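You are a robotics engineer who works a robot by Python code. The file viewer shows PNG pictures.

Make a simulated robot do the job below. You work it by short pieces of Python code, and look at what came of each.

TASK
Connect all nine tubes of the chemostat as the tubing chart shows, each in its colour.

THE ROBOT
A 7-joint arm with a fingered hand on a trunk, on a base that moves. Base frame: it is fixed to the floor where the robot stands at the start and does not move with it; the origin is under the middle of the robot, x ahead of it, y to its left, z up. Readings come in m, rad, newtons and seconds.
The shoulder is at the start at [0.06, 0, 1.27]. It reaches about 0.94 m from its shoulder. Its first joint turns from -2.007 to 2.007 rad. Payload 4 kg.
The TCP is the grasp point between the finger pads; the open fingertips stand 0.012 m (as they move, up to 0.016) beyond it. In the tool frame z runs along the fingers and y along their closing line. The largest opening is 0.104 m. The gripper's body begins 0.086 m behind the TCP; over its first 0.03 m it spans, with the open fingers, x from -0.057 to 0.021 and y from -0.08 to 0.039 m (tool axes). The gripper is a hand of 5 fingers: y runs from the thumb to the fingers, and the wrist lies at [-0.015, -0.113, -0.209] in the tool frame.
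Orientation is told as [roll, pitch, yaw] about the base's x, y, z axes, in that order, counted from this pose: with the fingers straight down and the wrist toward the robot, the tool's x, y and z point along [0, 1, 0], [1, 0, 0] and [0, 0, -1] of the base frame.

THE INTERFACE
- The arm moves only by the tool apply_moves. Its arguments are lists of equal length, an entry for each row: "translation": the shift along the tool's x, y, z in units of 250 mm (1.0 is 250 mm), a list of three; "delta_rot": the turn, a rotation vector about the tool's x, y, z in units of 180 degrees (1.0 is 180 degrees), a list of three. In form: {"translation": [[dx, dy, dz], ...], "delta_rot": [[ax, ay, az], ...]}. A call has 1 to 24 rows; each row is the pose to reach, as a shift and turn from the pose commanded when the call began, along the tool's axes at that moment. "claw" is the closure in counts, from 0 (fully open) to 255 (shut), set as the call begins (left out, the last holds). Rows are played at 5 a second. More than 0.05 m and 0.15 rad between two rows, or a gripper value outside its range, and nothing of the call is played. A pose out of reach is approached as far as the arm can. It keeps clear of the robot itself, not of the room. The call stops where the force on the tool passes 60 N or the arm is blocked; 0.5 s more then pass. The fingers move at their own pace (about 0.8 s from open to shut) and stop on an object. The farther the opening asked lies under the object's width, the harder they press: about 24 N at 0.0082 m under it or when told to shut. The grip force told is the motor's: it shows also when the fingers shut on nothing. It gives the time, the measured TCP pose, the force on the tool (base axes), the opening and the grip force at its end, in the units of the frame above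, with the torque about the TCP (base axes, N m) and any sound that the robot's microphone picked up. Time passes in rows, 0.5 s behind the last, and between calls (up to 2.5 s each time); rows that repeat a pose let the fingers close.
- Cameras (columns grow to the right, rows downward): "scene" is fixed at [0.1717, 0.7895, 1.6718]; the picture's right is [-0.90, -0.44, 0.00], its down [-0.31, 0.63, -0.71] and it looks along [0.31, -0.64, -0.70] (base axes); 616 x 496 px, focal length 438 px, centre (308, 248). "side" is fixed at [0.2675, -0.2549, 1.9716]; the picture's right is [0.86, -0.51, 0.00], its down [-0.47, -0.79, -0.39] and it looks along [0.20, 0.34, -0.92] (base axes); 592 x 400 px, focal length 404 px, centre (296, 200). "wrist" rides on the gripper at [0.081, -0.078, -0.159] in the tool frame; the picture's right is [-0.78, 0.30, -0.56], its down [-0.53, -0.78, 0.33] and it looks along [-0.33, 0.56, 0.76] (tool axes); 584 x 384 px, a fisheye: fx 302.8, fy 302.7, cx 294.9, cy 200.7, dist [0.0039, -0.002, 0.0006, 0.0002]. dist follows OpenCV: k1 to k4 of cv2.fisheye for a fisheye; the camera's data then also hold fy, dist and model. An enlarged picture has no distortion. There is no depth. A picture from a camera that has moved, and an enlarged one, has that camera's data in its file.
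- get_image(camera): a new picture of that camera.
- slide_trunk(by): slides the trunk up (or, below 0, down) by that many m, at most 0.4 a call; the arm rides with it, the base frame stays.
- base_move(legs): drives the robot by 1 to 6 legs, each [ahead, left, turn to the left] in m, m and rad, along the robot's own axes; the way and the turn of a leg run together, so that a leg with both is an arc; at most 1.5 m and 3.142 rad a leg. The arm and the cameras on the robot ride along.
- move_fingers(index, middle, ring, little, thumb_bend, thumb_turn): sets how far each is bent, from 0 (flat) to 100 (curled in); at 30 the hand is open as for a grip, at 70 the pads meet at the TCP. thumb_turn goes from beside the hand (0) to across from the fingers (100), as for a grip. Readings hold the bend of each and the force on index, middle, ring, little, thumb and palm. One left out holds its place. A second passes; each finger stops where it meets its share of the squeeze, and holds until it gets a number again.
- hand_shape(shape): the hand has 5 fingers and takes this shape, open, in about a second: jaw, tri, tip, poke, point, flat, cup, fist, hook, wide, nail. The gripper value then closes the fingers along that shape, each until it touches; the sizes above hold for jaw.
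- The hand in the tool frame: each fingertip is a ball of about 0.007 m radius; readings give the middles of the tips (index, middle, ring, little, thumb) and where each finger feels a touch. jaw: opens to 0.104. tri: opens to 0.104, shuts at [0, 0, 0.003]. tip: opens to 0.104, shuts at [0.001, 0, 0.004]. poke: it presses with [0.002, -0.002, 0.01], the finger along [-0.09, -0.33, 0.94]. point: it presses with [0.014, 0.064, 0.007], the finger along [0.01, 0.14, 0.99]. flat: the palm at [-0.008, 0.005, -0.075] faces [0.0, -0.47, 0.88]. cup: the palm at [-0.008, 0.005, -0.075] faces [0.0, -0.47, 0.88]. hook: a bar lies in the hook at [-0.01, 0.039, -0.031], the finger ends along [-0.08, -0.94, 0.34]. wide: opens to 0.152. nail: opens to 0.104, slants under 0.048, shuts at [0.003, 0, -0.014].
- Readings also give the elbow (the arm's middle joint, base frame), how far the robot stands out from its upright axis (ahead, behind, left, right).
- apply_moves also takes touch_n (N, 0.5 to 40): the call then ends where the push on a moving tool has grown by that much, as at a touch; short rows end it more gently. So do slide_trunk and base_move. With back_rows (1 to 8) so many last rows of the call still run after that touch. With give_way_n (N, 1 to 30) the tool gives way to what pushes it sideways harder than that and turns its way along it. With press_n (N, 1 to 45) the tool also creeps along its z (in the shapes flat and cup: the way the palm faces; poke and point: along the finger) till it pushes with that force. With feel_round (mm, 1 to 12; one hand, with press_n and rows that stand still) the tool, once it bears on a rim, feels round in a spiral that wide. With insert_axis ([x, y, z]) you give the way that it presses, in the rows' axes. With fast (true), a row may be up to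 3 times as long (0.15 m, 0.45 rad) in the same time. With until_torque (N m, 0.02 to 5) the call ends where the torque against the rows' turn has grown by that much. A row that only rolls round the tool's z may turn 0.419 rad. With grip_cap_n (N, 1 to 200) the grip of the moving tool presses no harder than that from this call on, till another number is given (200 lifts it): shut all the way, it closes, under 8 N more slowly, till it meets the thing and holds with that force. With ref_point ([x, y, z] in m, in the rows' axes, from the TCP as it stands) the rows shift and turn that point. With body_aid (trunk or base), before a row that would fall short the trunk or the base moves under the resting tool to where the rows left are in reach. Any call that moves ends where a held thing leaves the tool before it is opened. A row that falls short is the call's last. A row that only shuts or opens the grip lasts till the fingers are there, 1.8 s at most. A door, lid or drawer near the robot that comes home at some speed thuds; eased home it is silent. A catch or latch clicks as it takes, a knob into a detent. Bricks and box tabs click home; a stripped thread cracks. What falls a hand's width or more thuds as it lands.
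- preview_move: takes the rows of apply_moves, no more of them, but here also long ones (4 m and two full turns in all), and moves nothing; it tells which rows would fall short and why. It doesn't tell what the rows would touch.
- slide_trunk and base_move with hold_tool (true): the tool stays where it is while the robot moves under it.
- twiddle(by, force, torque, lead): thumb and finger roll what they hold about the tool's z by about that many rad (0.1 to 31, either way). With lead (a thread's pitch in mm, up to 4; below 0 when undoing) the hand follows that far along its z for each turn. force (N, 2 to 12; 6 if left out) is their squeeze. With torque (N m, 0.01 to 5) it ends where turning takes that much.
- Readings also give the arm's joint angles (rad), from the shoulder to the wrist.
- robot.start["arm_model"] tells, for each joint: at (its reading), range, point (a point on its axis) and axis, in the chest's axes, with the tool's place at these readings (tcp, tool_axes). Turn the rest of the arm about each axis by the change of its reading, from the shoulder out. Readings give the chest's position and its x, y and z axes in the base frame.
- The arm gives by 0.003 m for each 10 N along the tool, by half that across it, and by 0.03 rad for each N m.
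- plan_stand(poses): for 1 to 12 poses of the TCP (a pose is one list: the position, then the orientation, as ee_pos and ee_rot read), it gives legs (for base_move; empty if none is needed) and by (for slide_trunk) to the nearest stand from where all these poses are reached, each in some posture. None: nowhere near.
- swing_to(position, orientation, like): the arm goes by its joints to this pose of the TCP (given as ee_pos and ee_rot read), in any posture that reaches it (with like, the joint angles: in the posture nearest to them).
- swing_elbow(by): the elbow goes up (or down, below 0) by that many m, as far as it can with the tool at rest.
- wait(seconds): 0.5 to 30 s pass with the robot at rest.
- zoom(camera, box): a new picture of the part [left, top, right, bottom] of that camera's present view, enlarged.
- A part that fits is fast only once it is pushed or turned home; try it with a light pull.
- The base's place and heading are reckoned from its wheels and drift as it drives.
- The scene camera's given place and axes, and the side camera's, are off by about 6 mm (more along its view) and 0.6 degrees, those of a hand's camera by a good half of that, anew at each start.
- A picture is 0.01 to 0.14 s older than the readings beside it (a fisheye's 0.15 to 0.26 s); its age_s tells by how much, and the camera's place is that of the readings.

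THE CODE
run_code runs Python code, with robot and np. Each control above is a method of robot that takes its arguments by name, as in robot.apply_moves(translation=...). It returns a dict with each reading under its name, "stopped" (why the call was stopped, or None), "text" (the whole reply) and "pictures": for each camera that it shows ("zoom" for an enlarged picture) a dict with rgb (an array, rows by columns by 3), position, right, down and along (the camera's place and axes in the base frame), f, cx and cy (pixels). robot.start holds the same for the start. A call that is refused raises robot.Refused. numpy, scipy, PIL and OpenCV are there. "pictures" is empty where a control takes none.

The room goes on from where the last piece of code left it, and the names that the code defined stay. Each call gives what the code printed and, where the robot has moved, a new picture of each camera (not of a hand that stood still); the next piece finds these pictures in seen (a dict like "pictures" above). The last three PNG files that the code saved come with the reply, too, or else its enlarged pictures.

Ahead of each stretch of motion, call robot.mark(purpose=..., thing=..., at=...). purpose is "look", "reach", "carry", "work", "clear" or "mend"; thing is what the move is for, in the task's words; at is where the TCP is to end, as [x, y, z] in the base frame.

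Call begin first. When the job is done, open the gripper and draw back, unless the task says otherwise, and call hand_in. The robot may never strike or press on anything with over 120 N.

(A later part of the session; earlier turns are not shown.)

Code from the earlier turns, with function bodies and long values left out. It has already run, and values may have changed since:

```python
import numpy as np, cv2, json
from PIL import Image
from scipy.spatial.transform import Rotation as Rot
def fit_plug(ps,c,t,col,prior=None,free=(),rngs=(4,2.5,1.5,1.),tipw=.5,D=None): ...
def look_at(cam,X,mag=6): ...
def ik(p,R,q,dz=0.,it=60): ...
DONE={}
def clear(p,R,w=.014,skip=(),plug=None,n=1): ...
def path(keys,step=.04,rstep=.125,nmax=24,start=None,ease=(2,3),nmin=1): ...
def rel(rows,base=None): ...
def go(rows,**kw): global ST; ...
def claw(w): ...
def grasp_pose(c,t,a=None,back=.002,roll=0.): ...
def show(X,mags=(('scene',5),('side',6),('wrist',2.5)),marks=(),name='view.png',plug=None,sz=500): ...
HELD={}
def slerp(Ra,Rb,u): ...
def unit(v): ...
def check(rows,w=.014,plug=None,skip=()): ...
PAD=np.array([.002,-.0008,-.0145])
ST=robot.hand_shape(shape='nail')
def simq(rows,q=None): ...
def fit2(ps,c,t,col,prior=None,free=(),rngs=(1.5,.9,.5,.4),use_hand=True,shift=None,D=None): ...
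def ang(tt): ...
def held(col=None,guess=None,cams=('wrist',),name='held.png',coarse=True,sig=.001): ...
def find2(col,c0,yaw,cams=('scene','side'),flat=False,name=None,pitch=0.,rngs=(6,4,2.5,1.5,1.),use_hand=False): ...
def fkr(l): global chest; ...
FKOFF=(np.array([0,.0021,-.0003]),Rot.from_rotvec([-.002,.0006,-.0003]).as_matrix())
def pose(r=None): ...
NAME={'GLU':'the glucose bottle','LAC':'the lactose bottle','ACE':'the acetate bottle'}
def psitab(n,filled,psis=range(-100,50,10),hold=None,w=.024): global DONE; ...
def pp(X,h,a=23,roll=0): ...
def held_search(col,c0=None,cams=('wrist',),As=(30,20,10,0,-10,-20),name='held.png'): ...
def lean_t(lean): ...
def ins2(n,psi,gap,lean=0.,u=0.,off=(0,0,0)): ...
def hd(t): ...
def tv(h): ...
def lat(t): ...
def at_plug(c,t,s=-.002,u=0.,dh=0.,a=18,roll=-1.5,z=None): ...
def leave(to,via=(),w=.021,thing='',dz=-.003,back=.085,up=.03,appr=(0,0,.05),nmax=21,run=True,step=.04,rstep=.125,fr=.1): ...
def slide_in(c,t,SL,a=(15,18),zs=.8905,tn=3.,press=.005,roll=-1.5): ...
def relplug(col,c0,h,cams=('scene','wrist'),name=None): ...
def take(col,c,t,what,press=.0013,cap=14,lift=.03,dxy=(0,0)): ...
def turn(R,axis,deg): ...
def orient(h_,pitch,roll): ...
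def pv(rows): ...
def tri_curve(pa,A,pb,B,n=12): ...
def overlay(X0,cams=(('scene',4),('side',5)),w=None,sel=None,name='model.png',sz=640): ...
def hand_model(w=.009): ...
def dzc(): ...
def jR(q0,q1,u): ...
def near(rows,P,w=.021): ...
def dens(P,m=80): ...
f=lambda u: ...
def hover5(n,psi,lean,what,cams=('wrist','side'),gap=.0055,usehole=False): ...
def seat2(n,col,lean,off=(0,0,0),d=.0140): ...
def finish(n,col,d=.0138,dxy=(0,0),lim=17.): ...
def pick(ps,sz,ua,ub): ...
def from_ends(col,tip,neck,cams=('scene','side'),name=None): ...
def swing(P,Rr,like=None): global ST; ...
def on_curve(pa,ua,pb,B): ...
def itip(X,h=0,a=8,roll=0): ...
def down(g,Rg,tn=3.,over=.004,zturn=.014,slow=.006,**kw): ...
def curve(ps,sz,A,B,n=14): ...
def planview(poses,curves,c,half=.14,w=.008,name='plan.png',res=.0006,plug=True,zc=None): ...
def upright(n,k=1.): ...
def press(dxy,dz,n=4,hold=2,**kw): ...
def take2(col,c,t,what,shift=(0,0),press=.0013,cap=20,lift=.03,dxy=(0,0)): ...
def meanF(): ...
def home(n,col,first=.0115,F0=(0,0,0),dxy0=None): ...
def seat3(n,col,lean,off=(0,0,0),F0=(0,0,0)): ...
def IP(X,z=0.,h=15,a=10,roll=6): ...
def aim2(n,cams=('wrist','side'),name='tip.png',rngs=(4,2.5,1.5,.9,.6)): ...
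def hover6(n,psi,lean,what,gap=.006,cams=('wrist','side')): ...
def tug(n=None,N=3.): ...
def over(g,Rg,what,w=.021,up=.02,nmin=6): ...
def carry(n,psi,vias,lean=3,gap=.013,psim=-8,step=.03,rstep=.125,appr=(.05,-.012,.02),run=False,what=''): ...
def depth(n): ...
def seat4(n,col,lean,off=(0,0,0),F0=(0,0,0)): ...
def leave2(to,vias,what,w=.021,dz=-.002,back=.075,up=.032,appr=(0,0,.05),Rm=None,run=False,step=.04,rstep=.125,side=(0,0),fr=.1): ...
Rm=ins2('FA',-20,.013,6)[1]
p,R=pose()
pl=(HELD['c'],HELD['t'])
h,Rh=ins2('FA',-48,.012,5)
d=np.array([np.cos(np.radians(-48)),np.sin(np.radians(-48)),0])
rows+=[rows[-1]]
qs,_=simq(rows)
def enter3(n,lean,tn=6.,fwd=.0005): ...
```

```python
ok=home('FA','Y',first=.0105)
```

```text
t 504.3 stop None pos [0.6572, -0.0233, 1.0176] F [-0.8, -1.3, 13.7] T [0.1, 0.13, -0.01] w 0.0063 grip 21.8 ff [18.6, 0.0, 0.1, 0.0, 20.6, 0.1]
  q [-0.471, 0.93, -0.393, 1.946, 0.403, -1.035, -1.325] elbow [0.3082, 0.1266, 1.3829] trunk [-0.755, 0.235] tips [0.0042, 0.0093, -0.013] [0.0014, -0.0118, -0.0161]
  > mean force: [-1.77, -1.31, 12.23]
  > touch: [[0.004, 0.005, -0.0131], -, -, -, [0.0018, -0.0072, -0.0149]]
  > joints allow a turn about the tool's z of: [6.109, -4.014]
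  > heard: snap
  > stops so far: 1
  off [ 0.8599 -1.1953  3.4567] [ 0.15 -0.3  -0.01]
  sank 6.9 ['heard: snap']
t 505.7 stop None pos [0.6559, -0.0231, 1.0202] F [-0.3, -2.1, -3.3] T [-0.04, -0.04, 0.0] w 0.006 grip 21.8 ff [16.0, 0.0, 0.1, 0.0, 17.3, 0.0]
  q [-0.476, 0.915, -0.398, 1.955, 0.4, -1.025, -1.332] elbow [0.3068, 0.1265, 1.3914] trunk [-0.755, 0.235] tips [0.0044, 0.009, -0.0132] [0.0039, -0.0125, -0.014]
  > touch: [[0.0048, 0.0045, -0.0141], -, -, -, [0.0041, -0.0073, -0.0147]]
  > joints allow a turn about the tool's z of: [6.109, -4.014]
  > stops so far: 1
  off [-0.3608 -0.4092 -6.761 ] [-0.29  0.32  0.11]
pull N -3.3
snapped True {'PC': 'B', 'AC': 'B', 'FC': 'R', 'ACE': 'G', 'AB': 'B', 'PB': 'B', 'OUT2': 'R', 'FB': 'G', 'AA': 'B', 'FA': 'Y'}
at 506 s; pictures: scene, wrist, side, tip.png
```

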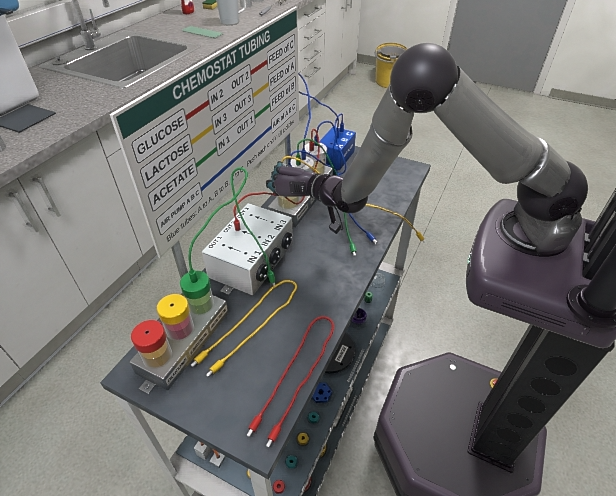

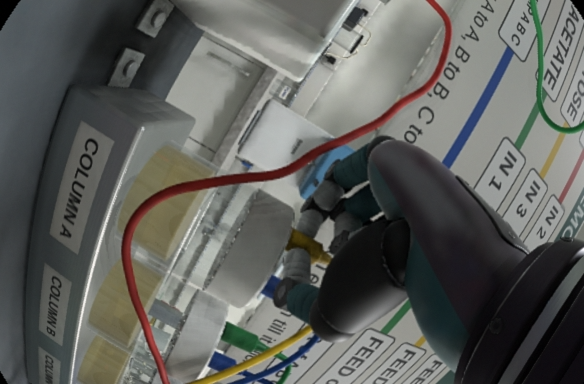

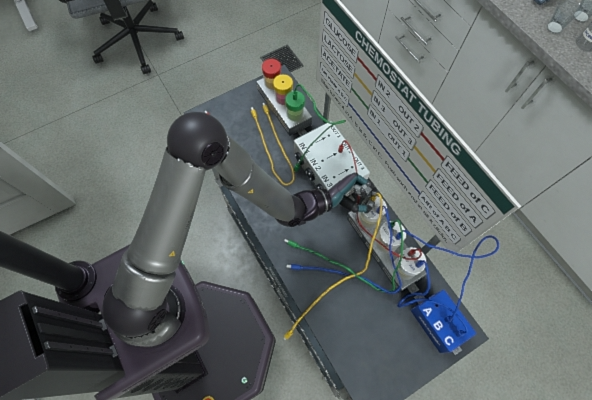

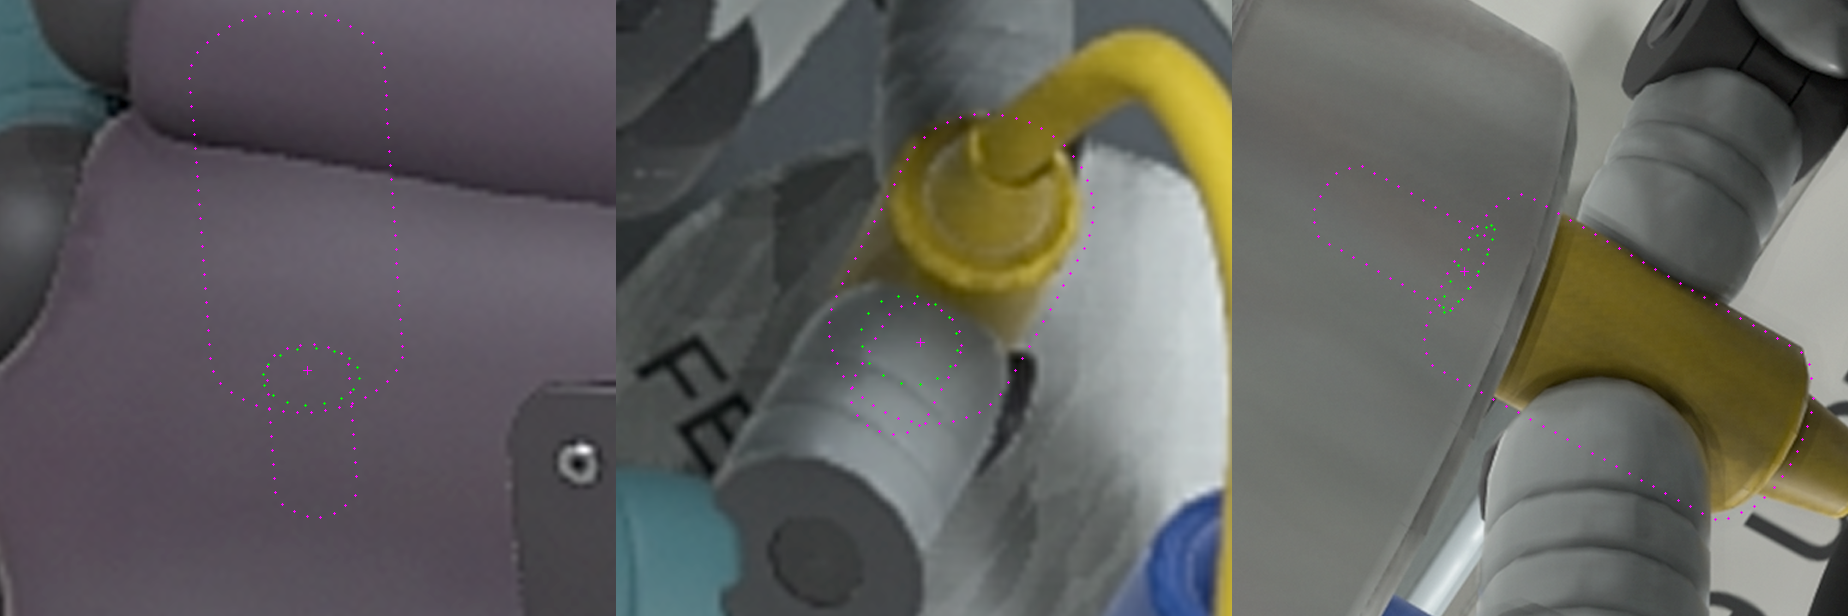

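```python
ps=show(np.array([.47,-.12,.92]),mags=(('scene',3.6),('side',3)),sz=600)
pz=look_at('side',np.array([.52,-.13,.93]),6); Image.fromarray(pz['rgb']).resize((1184,800),Image.LANCZOS).save('z.png')
cBa,tBa=find2('B',(.405,-.035),-55,rngs=(14,10,6,3,1.5,1),name='f.png'); cGa,tGa=find2('G',(.425,.04),-25,rngs=(14,10,6,3,1.5,1))
```

```text
plug [ 0.4016 -0.0355  0.8877] yaw -53.6 pitch -0.1 inl 99 106
plug [0.4284 0.0253 0.8876] yaw -32.5 pitch -1.8 inl 90 98
at 506 s; pictures: view.png, z.png, f.png
```

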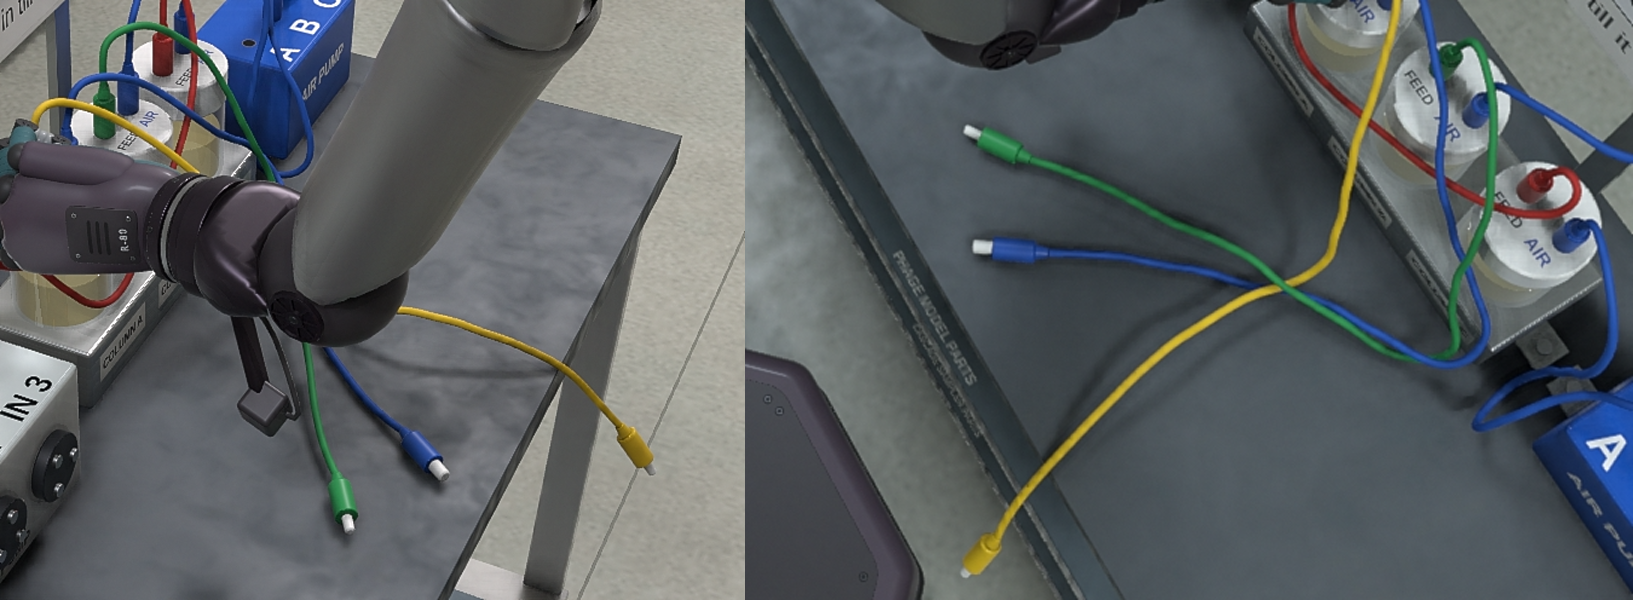

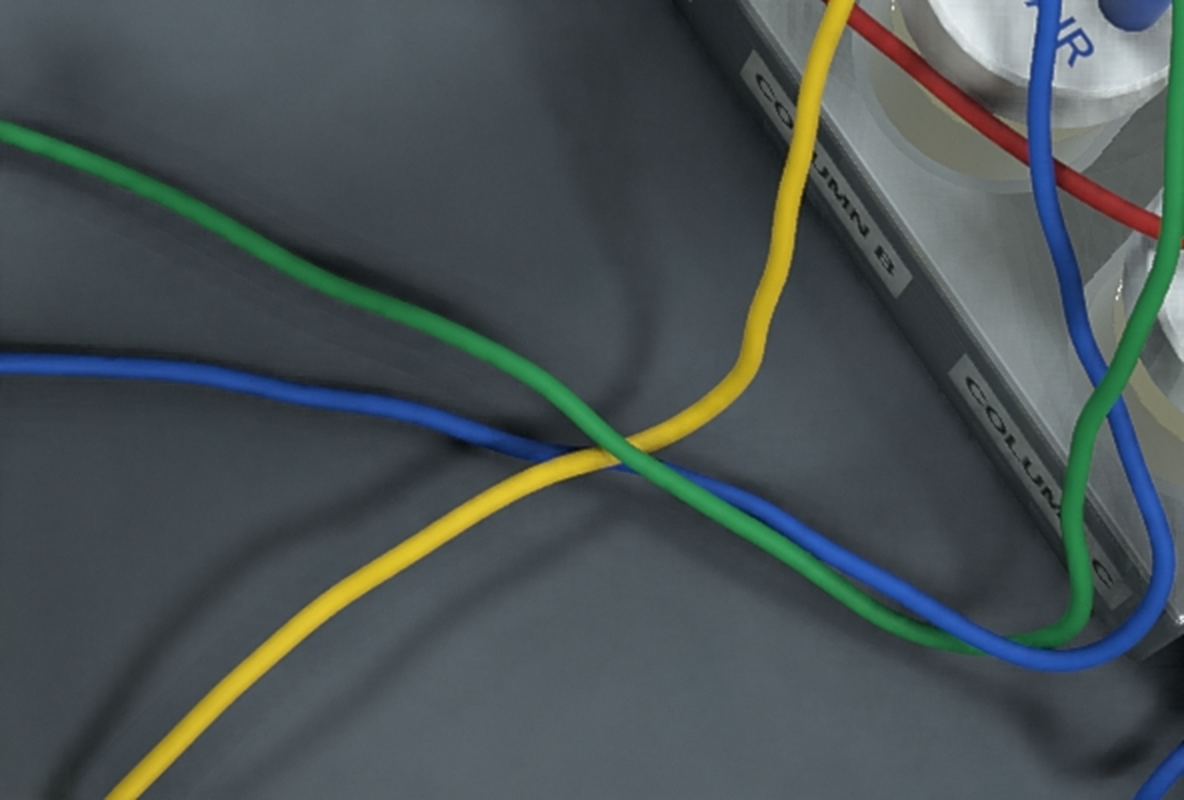

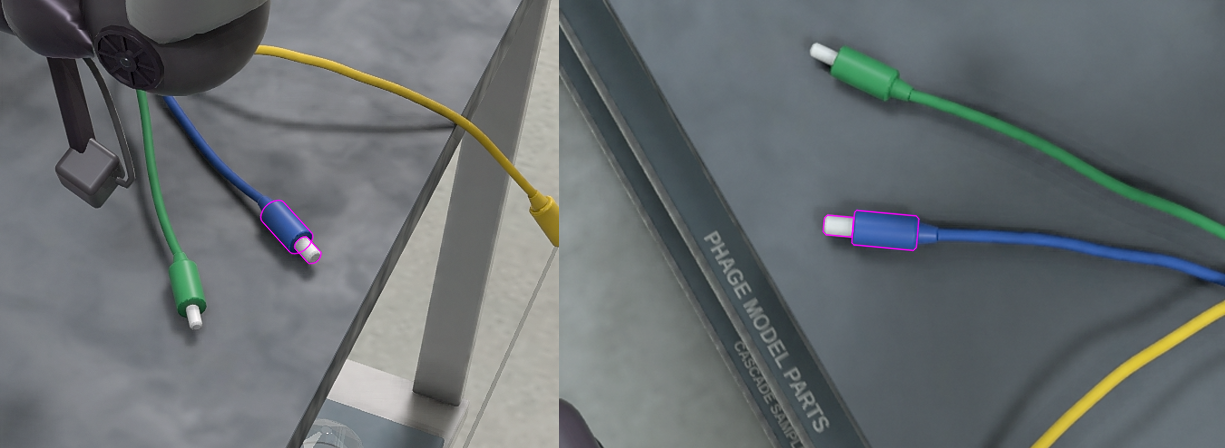

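```python
X=pick(ps,600,(634,447),(983,555)); Xt=pick(ps,600,(653,472),(965,575)); print(X,Xt)
tt=unit(Xt-X); cYa,tYa=find2('Y',X,hd(tt),pitch=np.degrees(np.arcsin(tt[2])),name='f.png',rngs=(8,5,3,1.5,1)); print(tYa)
YT=curve(ps,600,[(400,310),(450,320),(520,343),(570,372),(605,408),(622,428)],[(1215,316),(1160,355),(1100,408),(1045,470),(1010,512),(998,535)],7); print(YT.round(3))
print(ST['text'])
```

```text
[ 0.2979 -0.1725  0.821 ] [ 0.2828 -0.1755  0.8024]
plug [ 0.2974 -0.1716  0.8215] yaw -101.9 pitch -52.3 inl 79 85
[-0.5981 -0.126  -0.7914]
[[ 0.468 -0.136  0.907]
 [ 0.448 -0.136  0.906]
 [ 0.416 -0.14   0.905]
 [ 0.387 -0.146  0.9  ]
 [ 0.358 -0.153  0.886]
 [ 0.332 -0.16   0.865]
 [ 0.309 -0.169  0.837]]
time: 505.7
ee_pos: [0.6559, -0.0231, 1.0202]
ee_rot: [-1.419, 0.032, 0.742]
contact_force: [-0.3, -2.1, -3.3]
torque: [-0.04, -0.04, 0.0]
width: 0.006
grasp_force: 21.8
shape: nail
bend: [75.0, 100.0, 100.0, 100.0, 50.0, 100.0]
finger forces: [16.0, 0.0, 0.1, 0.0, 17.3, 0.0]
fingertips: [[0.0044, 0.009, -0.0132], [-0.0093, -0.0031, -0.06], [-0.0252, -0.0041, -0.0654], [-0.0365, -0.0055, -0.0709], [0.0039, -0.0125, -0.014]]
touch: [[0.0048, 0.0045, -0.0141], -, -, -, [0.0041, -0.0073, -0.0147]]
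joint angles: [-0.476, 0.915, -0.398, 1.955, 0.4, -1.025, -1.332]
elbow: [0.3068, 0.1265, 1.3914]
joints allow a turn about the tool's z of: [6.109, -4.014]
trunk travel left (down, up): [-0.755, 0.235]
robot x, y, heading: [-0.0033, 0.0017, 0.003]
stands out: [0.675, 0.276, 0.276, 0.276]
chest position: [0.0029, 0.0009, 1.1755]
chest axes: [[1.0, -0.0001, -0.0018], [0.0001, 1.0, -0.001], [0.0018, 0.001, 1.0]]
stops so far: 1
at 506 s; pictures: f.png
```

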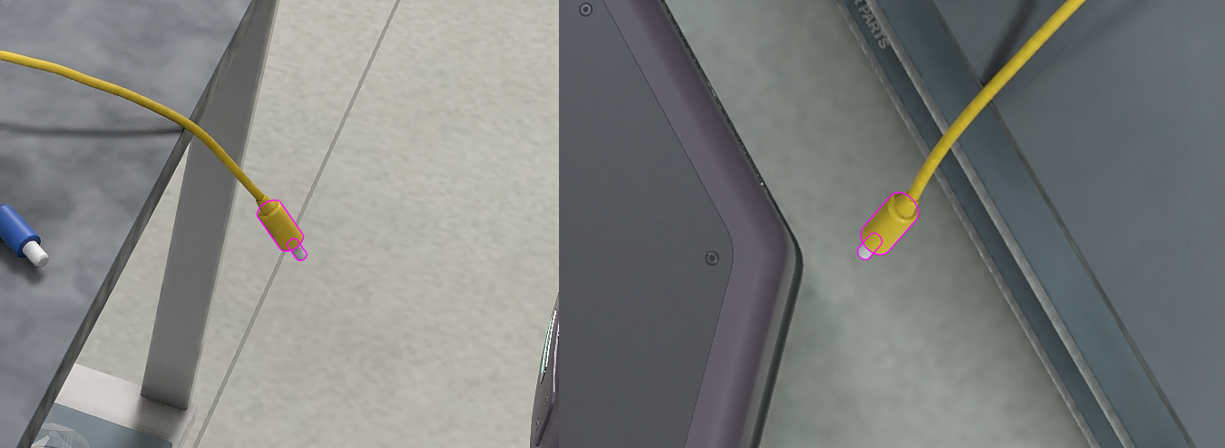

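```python
for roll in(-30,-15,0,15,30):
    g,Rg=grasp_pose(cYa,tYa,a=np.radians(25),back=.003,roll=np.radians(roll)); q,e=ik(g,Rg,np.array([0.5,.9,-.4,2.,-2.2,-1.2,.3]),dz=-.1)
    t_=robot.preview_move(**rel([(np.array([.45,-.1,1.05]),slerp(pose()[1],Rg,.5)),(g-.1*Rg[:,2],Rg),(g,Rg)]))['text'].split('\n')[0]
    print(roll,g.round(3),Rg[:,2].round(2),'wrist',(g+Rg@[-.015,-.113,-.209]).round(2),'cam',(g+Rg@[.086,-.085,-.167]).round(2),q.round(2),round(e,4),clear(g,Rg,.024),t_)
```

```text
-30 [ 0.304 -0.162  0.813] [ 0.26  0.52 -0.81] wrist [ 0.33 -0.35  0.96] cam [ 0.24 -0.35  0.88] [ 0.74  1.25 -0.24  1.59 -2.5  -1.47 -0.59] 0.0001 (0.0136, 'table', 'ring') every row is in reach
-15 [ 0.306 -0.165  0.812] [ 0.38  0.32 -0.87] wrist [ 0.28 -0.33  0.98] cam [ 0.21 -0.32  0.9 ] [ 0.76  1.14 -0.25  1.78 -2.34 -1.25 -0.61] 0.0001 (0.0205, 'table', 'lDIP') every row is in reach
0 [ 0.307 -0.169  0.812] [ 0.45  0.09 -0.89] wrist [ 0.25 -0.3   1.  ] cam [ 0.18 -0.28  0.92] [ 0.78  1.05 -0.24  1.96 -2.13 -1.03 -0.7 ] 0.0 (0.0185, 'table', 'lPIP') every row is in reach
15 [ 0.308 -0.172  0.812] [ 0.47 -0.14 -0.87] wrist [ 0.22 -0.25  1.02] cam [ 0.15 -0.24  0.93] [ 0.82  0.98 -0.19  2.14 -1.82 -0.82 -0.88] 0.0 (0.0153, 'table', 'lPIP') every row is in reach
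30 [ 0.308 -0.176  0.813] [ 0.45 -0.37 -0.81] wrist [ 0.2  -0.2   1.02] cam [ 0.14 -0.19  0.93] [ 0.82  0.96 -0.14  2.29 -1.3  -0.72 -1.23] 0.0 (0.0116, 'table', 'lPIP') every row is in reach
at 506 s; pictures: scene, wrist, side
```

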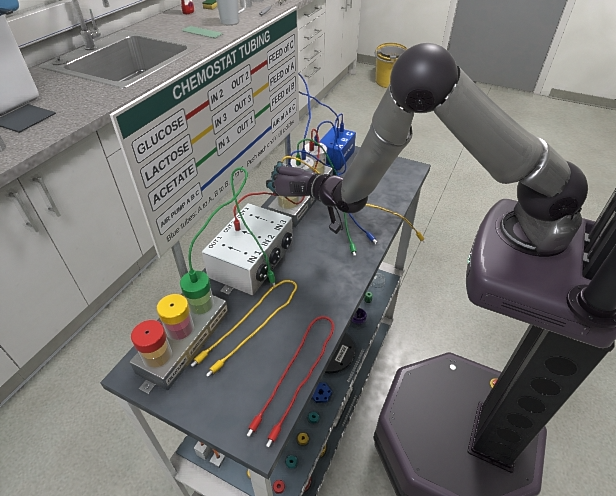

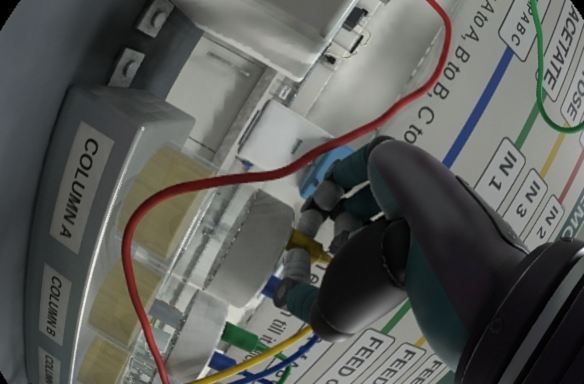

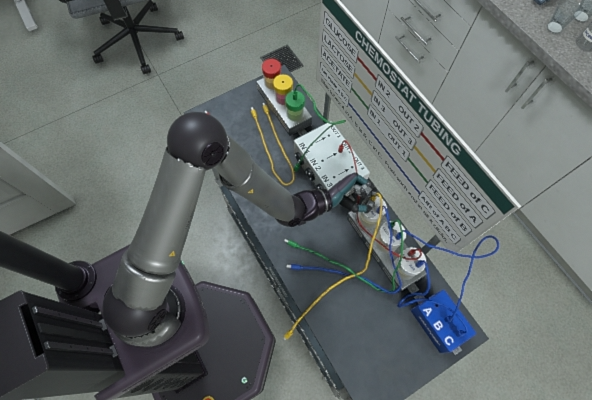

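```python
def airgrip(c,t,roll=-8,a=24,back=.003,deep=.0005):
    g,Rg=grasp_pose(c,t,a=np.radians(a),back=back,roll=np.radians(roll)); return g+deep*Rg[:,2],Rg
g,Rg=airgrip(cYa,tYa); hov=g-.03*Rg[:,2]
p,R=pose(); Rm=slerp(Rot.from_rotvec([0,0,np.radians(35)]).as_matrix()@R,Rg,.42)
rows=leave2((hov,Rg),[((.44,-.05,1.06),1.0),((.30,-.17,.98),1.9)],'free yellow tube end for OUT 3',w=.024,dz=-.0015,side=(-.012,-.005),appr=-.04*Rg[:,2],Rm=Rm,step=.045)
print(min(near(rows,dens(YT),.024),key=lambda x:x[1]))
```

```text
rows 20 steps [0.043 0.118] least 0 (0.0128, 'colA', 'ttip') end (0.0386, 'table', 'lDIP') forearm (0.109, 'table') qend [ 0.51  1.17 -0.6   1.9  -2.03 -1.42 -0.83] ik 0.0001
   ['every row is in reach']
[[-0.48  0.92 -0.4   1.95  0.4  -1.03 -1.33]
 [-0.52  0.89 -0.39  2.    0.44 -1.04 -1.35]
 [-0.5   0.65 -0.4   2.29  0.09 -1.06 -1.25]
 [-0.2   0.47 -0.52  2.43 -0.78 -1.12 -0.99]
 [ 0.1   0.46 -0.68  2.35 -1.57 -1.32 -0.75]
 [ 0.32  0.67 -0.77  2.15 -2.04 -1.52 -0.69]
 [ 0.49  1.01 -0.7   1.98 -2.12 -1.49 -0.81]
 [ 0.51  1.17 -0.6   1.9  -2.03 -1.42 -0.83]]
[6, 12, 30, 55, 70, 82, 99, 120, 142, 165, 160, 152, 139, 122, 104, 85, 64, 54, 46, 38, 38]
(21, 26, 'itip')
at 506 s; pictures: scene, wrist, side
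```

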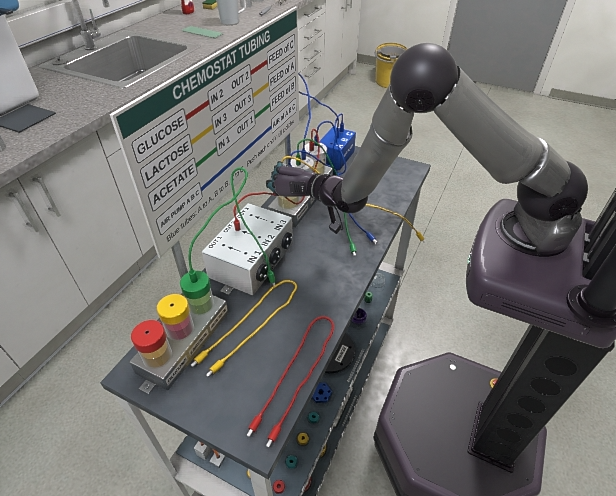

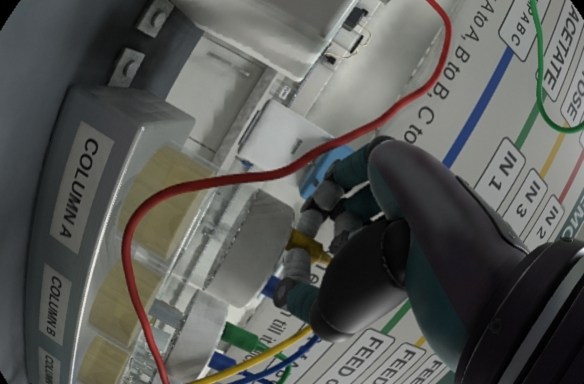

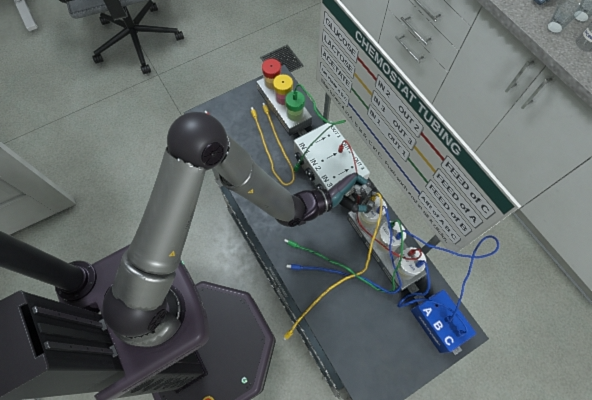

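```python
robot.mark(purpose='reach',thing='free yellow tube end for OUT 3',at=g.tolist()); go(rows,claw=claw(.024))
def relair(col,c,t,cams=('scene','wrist'),name='f.png'):
    c,t=find2(col,c,hd(t),pitch=np.degrees(np.arcsin(t[2])),cams=cams,name=name,rngs=(8,5,3,1.5,1)); p,R=pose(); print('plug in tool mm',((R.T@(c-p)-PAD)*1000).round(1),'a,side',ang(R.T@t)); return c,t
c1,t1=relair('Y',cYa,tYa,cams=('scene','wrist')); c2,t2=relair('Y',cYa,tYa,cams=('scene','side','wrist'))
```

```text
t 511.4 stop None pos [0.2943, -0.1729, 0.8365] F [0.8, -0.3, -0.1] T [0.0, -0.05, 0.01] w 0.0246 grip 0.0 ff [0.0, 0.0, 0.1, 0.0, 0.0, 0.0]
  q [0.494, 1.183, -0.628, 1.899, -2.009, -1.447, -0.848] elbow [0.3469, -0.153, 1.3037] trunk [-0.755, 0.235] tips [0.0021, 0.0201, -0.0142] [0.0015, -0.0189, -0.0149]
  > joints allow a turn about the tool's z of: [2.618, -1.92]
  > stops so far: 1
  off [ 0.0656  0.4073 -1.6679] [ 0.47 -0.31 -0.12]
plug [ 0.2971 -0.1696  0.8232] yaw -101.8 pitch -52.2 inl 137 139
plug in tool mm [ 1.8  1.8 28.1] a,side (np.float64(23.5), np.float64(-0.3))
plug [ 0.2971 -0.1692  0.8236] yaw -101.8 pitch -52.2 inl 135 139
plug in tool mm [ 1.6  2.1 27.8] a,side (np.float64(23.5), np.float64(-0.3))
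at 511 s; pictures: scene, wrist, side, f.png
```

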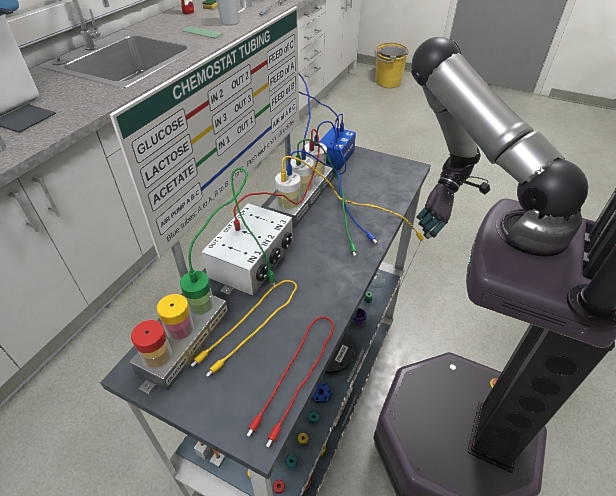

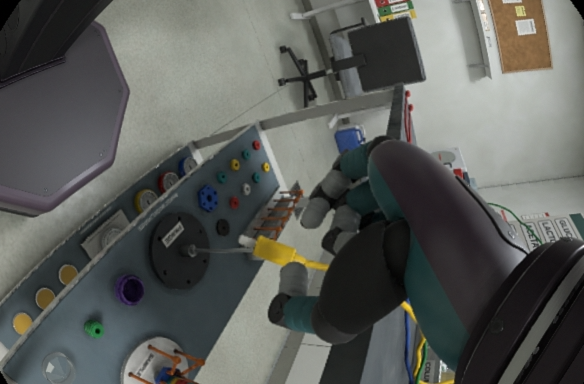

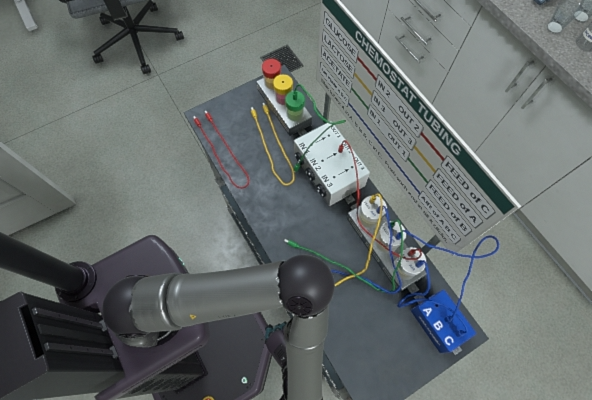

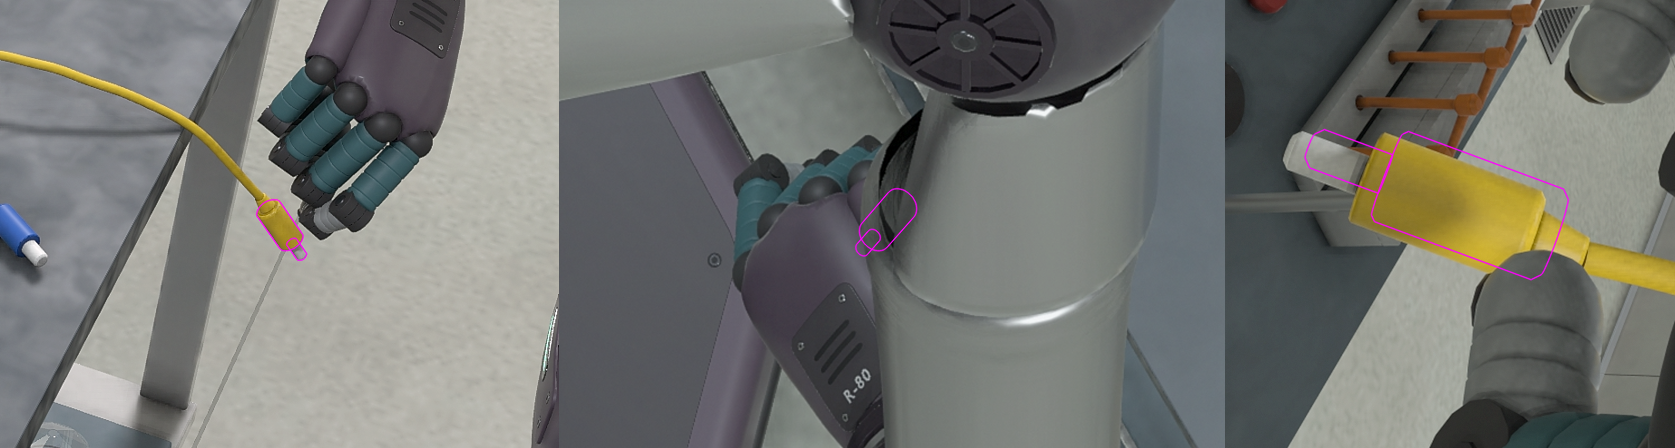

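```python
p,R=pose(); print(p,ST['ee_pos'],fkr(ST)[0]+FKOFF[0])
overlay(p+R@PAD,cams=(('scene',6),('wrist',3)),sel=('itip','iDIP','iPIP','iMCP','mMCP','rMCP','lMCP','lPIP','ttip','tIP'),sz=700)
q=look_at('wrist',c1,5); cw,tw,i=fit_plug([q],c1+.003*t1,t1,'Y',rngs=(5,3,2)); cw,tw,i=fit2([q],cw,tw,'Y',shift=[1e-3],rngs=(1.2,.7)); print('wrist only',cw,(R.T@(cw-p)-PAD)*1000,ang(R.T@tw),i['inl'],i['n'])
print('scene+side',(R.T@(cYa-p)-PAD)*1000)
```

```text
[ 0.2947 -0.1727  0.8368] [0.2943, -0.1729, 0.8365] [ 0.2942 -0.1729  0.8362]
wrist only [ 0.2972 -0.1692  0.8195] [ 3.5149  1.7783 31.4556] (np.float64(18.2), np.float64(-2.5)) 80 81
scene+side [ 2.8349 -0.3976 29.2257]
at 511 s; pictures: model.png
```

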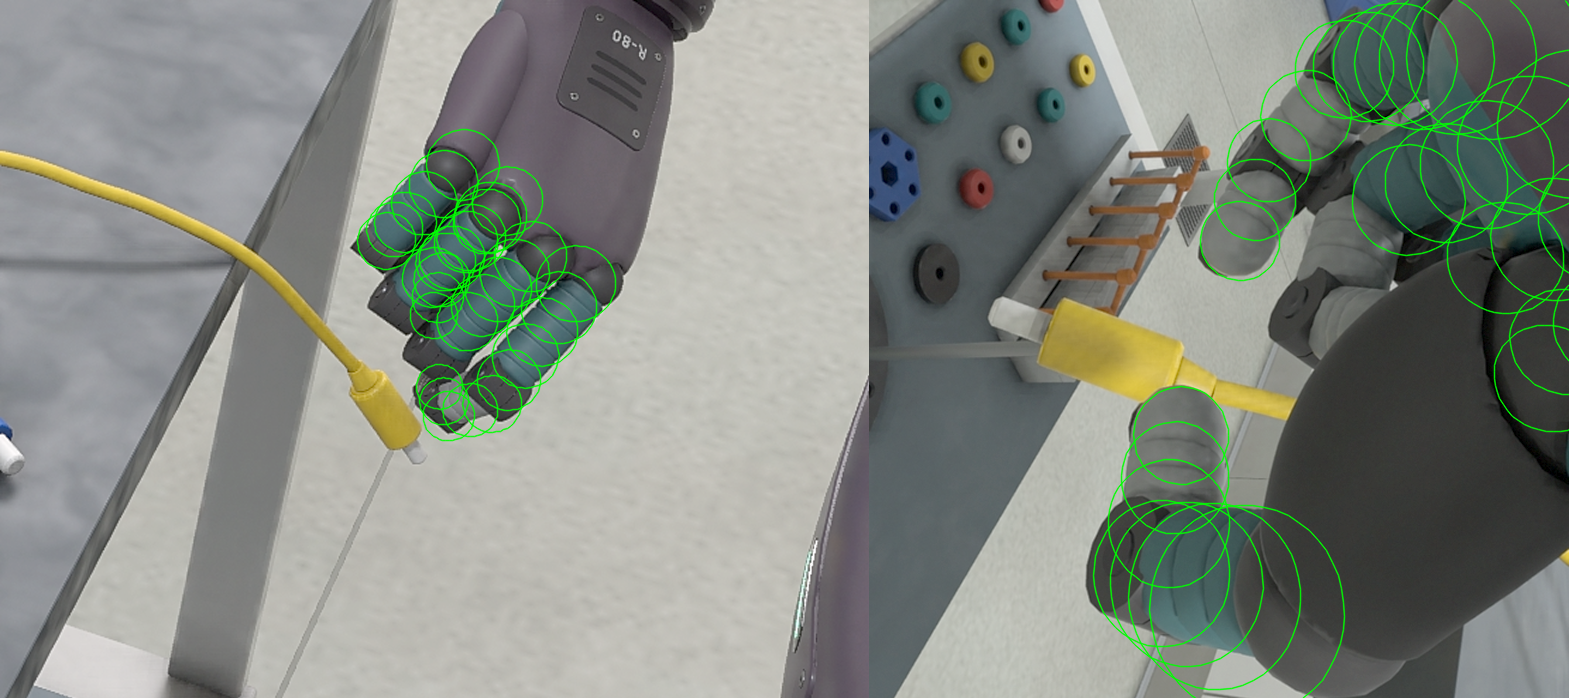

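```python
cE=p+R@(PAD+[.004,.0003,.0297]); g,Rg=airgrip(cE,tYa,deep=.0)
rows=[(p+(g-p)*u,slerp(R,Rg,u)) for u in(.12,.32,.56,.78,.92,1,1)]
robot.mark(purpose='reach',thing='free yellow tube end for OUT 3',at=g.tolist()); go(rows)
p,R=pose(); q=look_at('wrist',cE,5); cw,tw,i=fit_plug([q],cE,tYa,'Y',rngs=(5,3,2),prior=lambda c,t:np.r_[(c-cE)/.003,(t-tYa)/.05]); cw,tw,i=fit2([q],cw,tw,'Y',shift=[1e-3],rngs=(1.2,.7),prior=lambda c,t:np.r_[(c-cE)/.003,(t-tYa)/.05])
d=R.T@(cw-p)-PAD; tt=R.T@tw; print('wrist only',d*1000,ang(tt),'along',d@tt*1000,'miss',(d-(d@tt)*tt)*1000,i['inl'],i['n'])
ps=show(cE,mags=(('scene',6),('wrist',4)),plug=(cw,tw,'Y'))
```

```text
t 513.0 stop None pos [0.3071, -0.1662, 0.811] F [-0.7, 0.4, -0.6] T [0.01, -0.01, 0.0] w 0.0246 grip 0.1 ff [0.0, 0.0, 0.1, 0.0, 0.1, 0.0]
  q [0.48, 1.236, -0.588, 1.866, -1.963, -1.405, -0.838] elbow [0.3537, -0.152, 1.2898] trunk [-0.755, 0.235] tips [0.0021, 0.0201, -0.0142] [0.0015, -0.0189, -0.0149]
  > joints allow a turn about the tool's z of: [2.443, -1.745]
  > stops so far: 1
  off [ 0.412   0.0768 -0.2579] [-0.16  0.02  0.24]
wrist only [ 3.136  -0.2766  3.937 ] (np.float64(22.7), np.float64(-0.4)) along 4.415632661536228 miss [-0.9364 -0.2485  2.2303] 80 87
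at 513 s; pictures: scene, wrist, side, view.png
```

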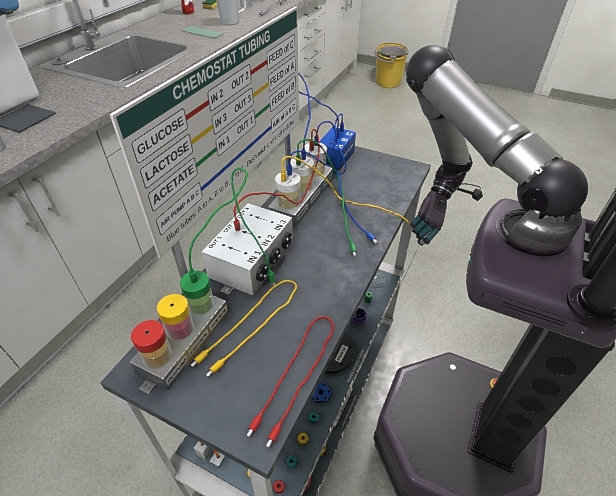

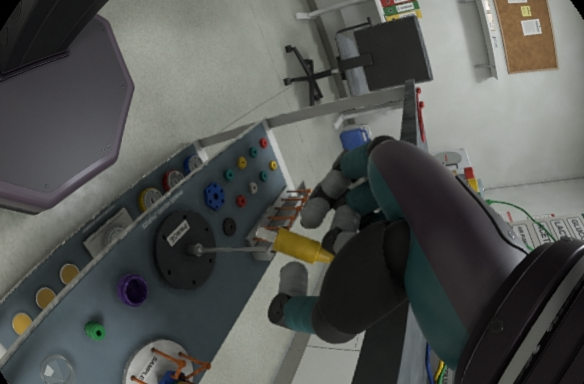

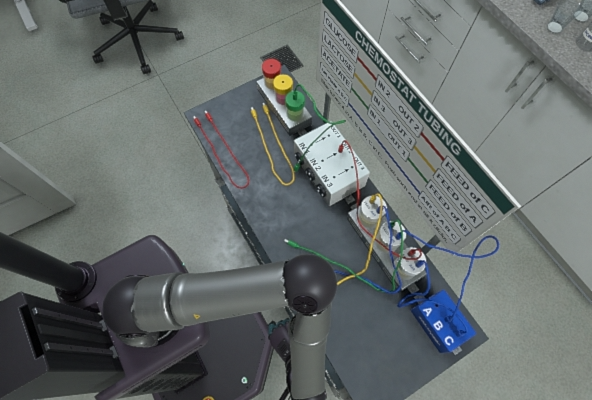

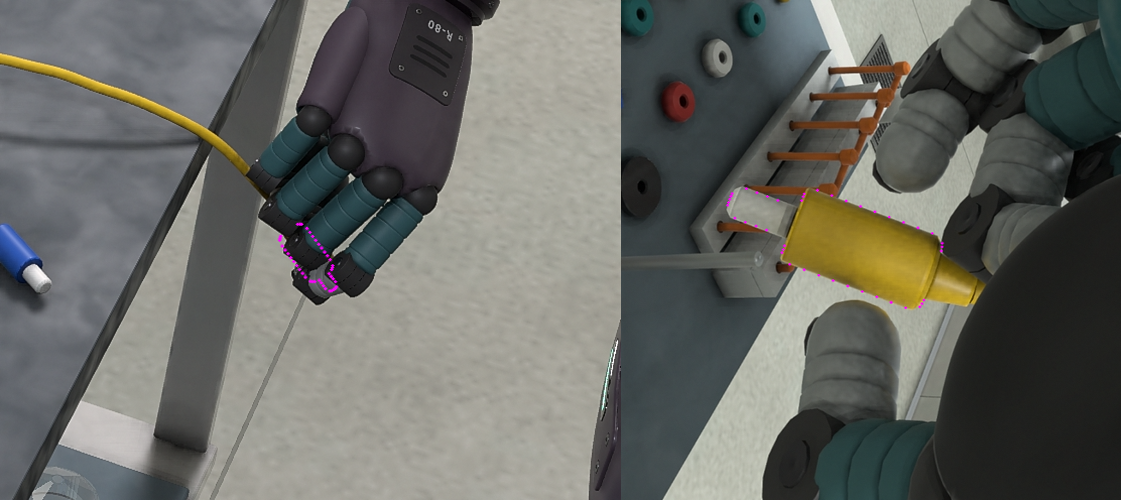

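```python
p,R=pose(); q_=p+R@np.array([0,-.0004,.0013]); robot.mark(purpose='reach',thing='free yellow tube end for OUT 3',at=q_.tolist())
go([(q_,R)]*5,claw=255,grip_cap_n=20)
HELD.update(col='Y',c=R.T@(cw-q_),t=R.T@tw)
if ST['width']>.0045: held('Y')
```

```text
t 514.5 stop None pos [0.3078, -0.166, 0.8107] F [-0.1, 1.7, -0.3] T [0.0, -0.01, -0.02] w 0.0067 grip 20.3 ff [16.4, 0.0, 0.0, 0.0, 16.5, 0.0]
  q [0.48, 1.241, -0.586, 1.861, -1.962, -1.405, -0.836] elbow [0.3534, -0.1499, 1.2932] trunk [-0.755, 0.235] tips [0.0028, 0.009, -0.0139] [0.0031, -0.0141, -0.0157]
  > mean force: [-0.02, 0.18, -0.02]
  > touch: [[0.0027, 0.0046, -0.0138], -, -, -, [0.0041, -0.0074, -0.0152]]
  > joints allow a turn about the tool's z of: [2.443, -1.745]
  > stops so far: 1
  off [-0.263   0.2198 -0.1463] [ 0.02  0.03 -0.02]
held [  5.3  -0.8 -13.8] a,side (np.float64(24.0), np.float64(-2.0)) pinch at -2.0 miss [-0.1 -0.7  0.1] inl 59 67 shift [[0.0, -0.0]] | world tip [ 0.2822 -0.1751  0.8001] tilt [-33.6  -9.4]
at 515 s; pictures: scene, wrist, side, held.png
```

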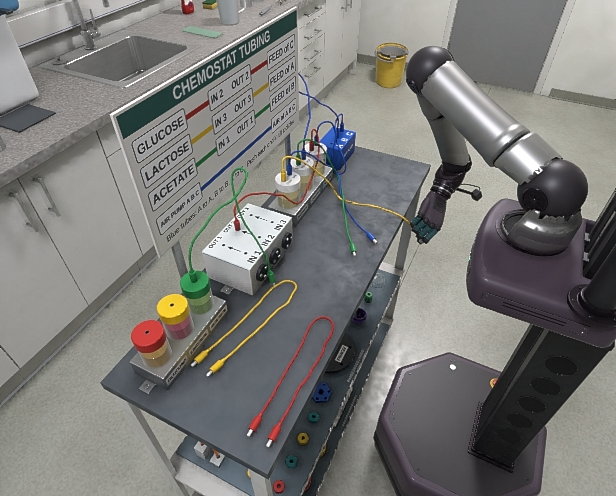

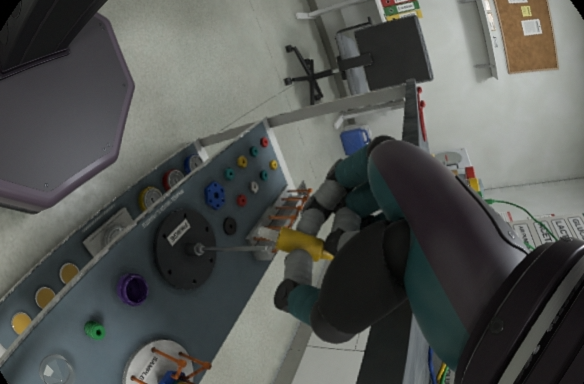

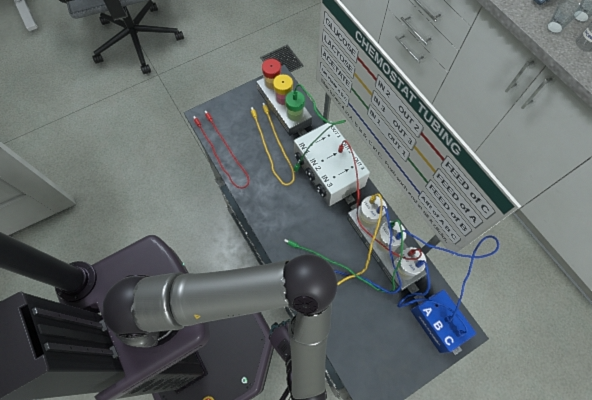

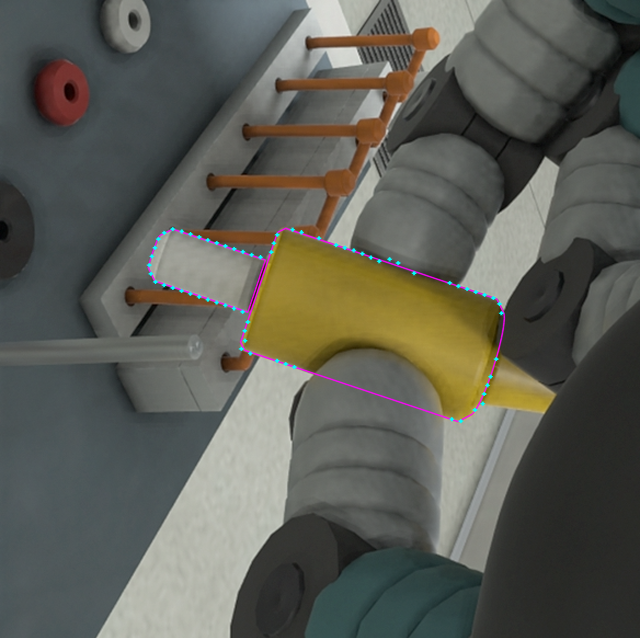

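```python
print(ST['time'],ST['width'],pose()[0],HELD,DONE)
psitab('OUT3',list(DONE),psis=range(-40,50,10))
ps=show(np.array([.62,.08,1.0]),mags=(('scene',3.2),('side',3.6)),sz=600)
```

```text
514.5 0.0067 [ 0.3071 -0.1659  0.8103] {'c': array([ 0.0053, -0.0008, -0.0138]), 't': array([ 0.9129, -0.0354,  0.4067]), 'col': 'Y', 'cw': array([ 0.6491, -0.3906,  0.9915]), 'tw': array([-0.0238, -0.1139, -0.9932])} {'PC': 'B', 'AC': 'B', 'FC': 'R', 'ACE': 'G', 'AB': 'B', 'PB': 'B', 'OUT2': 'R', 'FB': 'G', 'AA': 'B', 'FA': 'Y'}
OUT3 ['PC', 'AC', 'FC', 'ACE', 'AB', 'PB', 'OUT2', 'FB', 'AA', 'FA'] -40:-7(plugOUT2/iPIP) -30:-9(plugOUT2/iPIP) -20:-9(plugOUT2/iPIP) -10:-4(plugOUT2/iPIP) 0:3(plugOUT2/iDIP) 10:9 20:13 30:2(neckFA/ring) 40:-15(neckFA/wrist)
at 515 s; pictures: view.png
```

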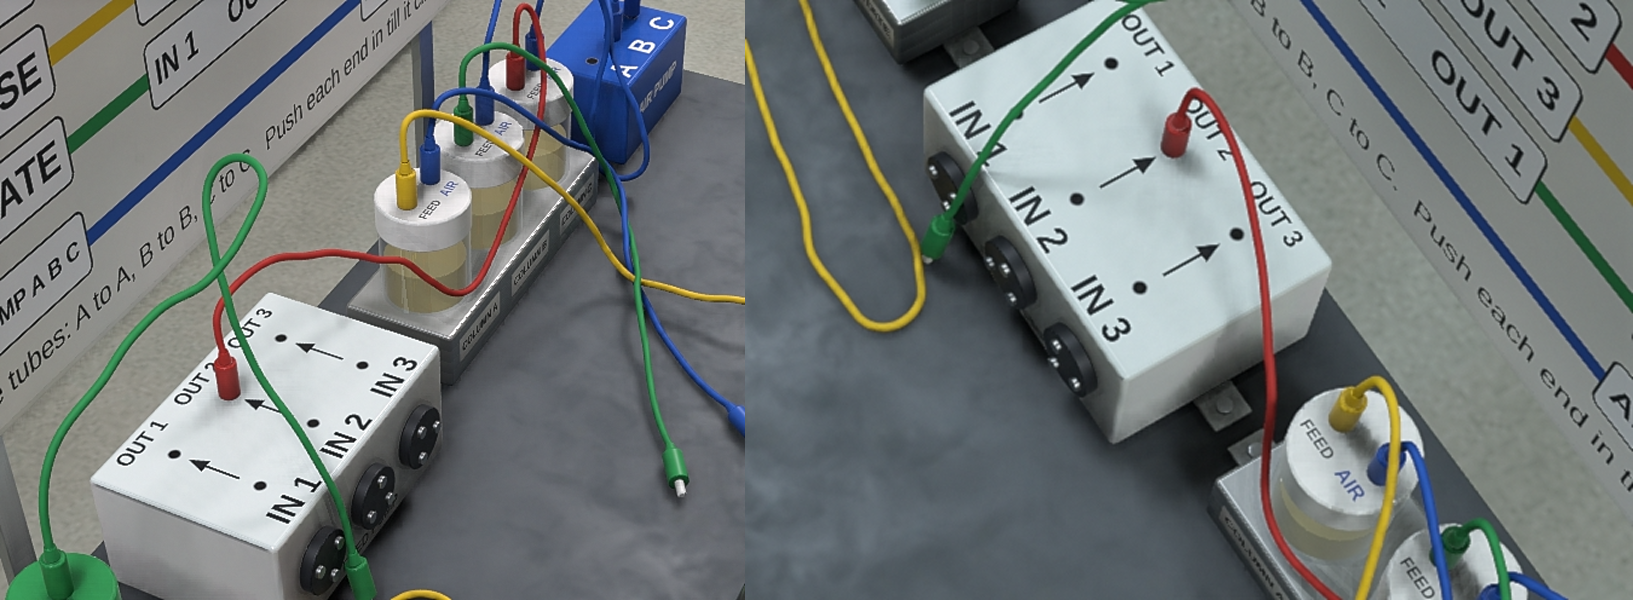

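```python
RMc=curve(ps,600,[(224,350),(219,315),(232,280),(270,259),(330,252),(385,260),(425,282),(455,293),(482,275),(505,225),(530,160)],[(1181,112),(1188,94),(1203,93),(1228,125),(1250,200),(1263,290),(1271,390),(1266,480),(1275,535),(1310,585),(1330,599)],14); print(RMc.round(3))
GL=curve(ps,600,[(357,555),(335,480),(295,415),(255,355),(232,305)],[(945,215),(975,170),(1015,115),(1065,65),(1110,20)],6); print(GL.round(3))
planview([ins2('OUT3',ps_,.004,5) for ps_ in(5,15,22)],[(RMc,(255,0,0)),(GL,(0,160,0))],np.array([.6,.06,1.0]),half=.15,res=.0007)
```

```text
[[ 0.673  0.169  1.007]
 [ 0.675  0.162  1.032]
 [ 0.672  0.143  1.045]
 [ 0.669  0.118  1.04 ]
 [ 0.662  0.093  1.03 ]
 [ 0.653  0.071  1.02 ]
 [ 0.643  0.048  1.005]
 [ 0.636  0.03   0.99 ]
 [ 0.626  0.01   0.966]
 [ 0.615 -0.008  0.948]
 [ 0.605 -0.034  0.943]
 [ 0.599 -0.049  0.961]
 [ 0.588 -0.056  0.996]
 [ 0.588 -0.086  1.013]]
[[0.56  0.216 0.926]
 [0.57  0.21  0.964]
 [0.587 0.208 0.998]
 [0.606 0.206 1.026]
 [0.625 0.203 1.05 ]
 [0.641 0.198 1.075]]
at 515 s; pictures: plan.png
```

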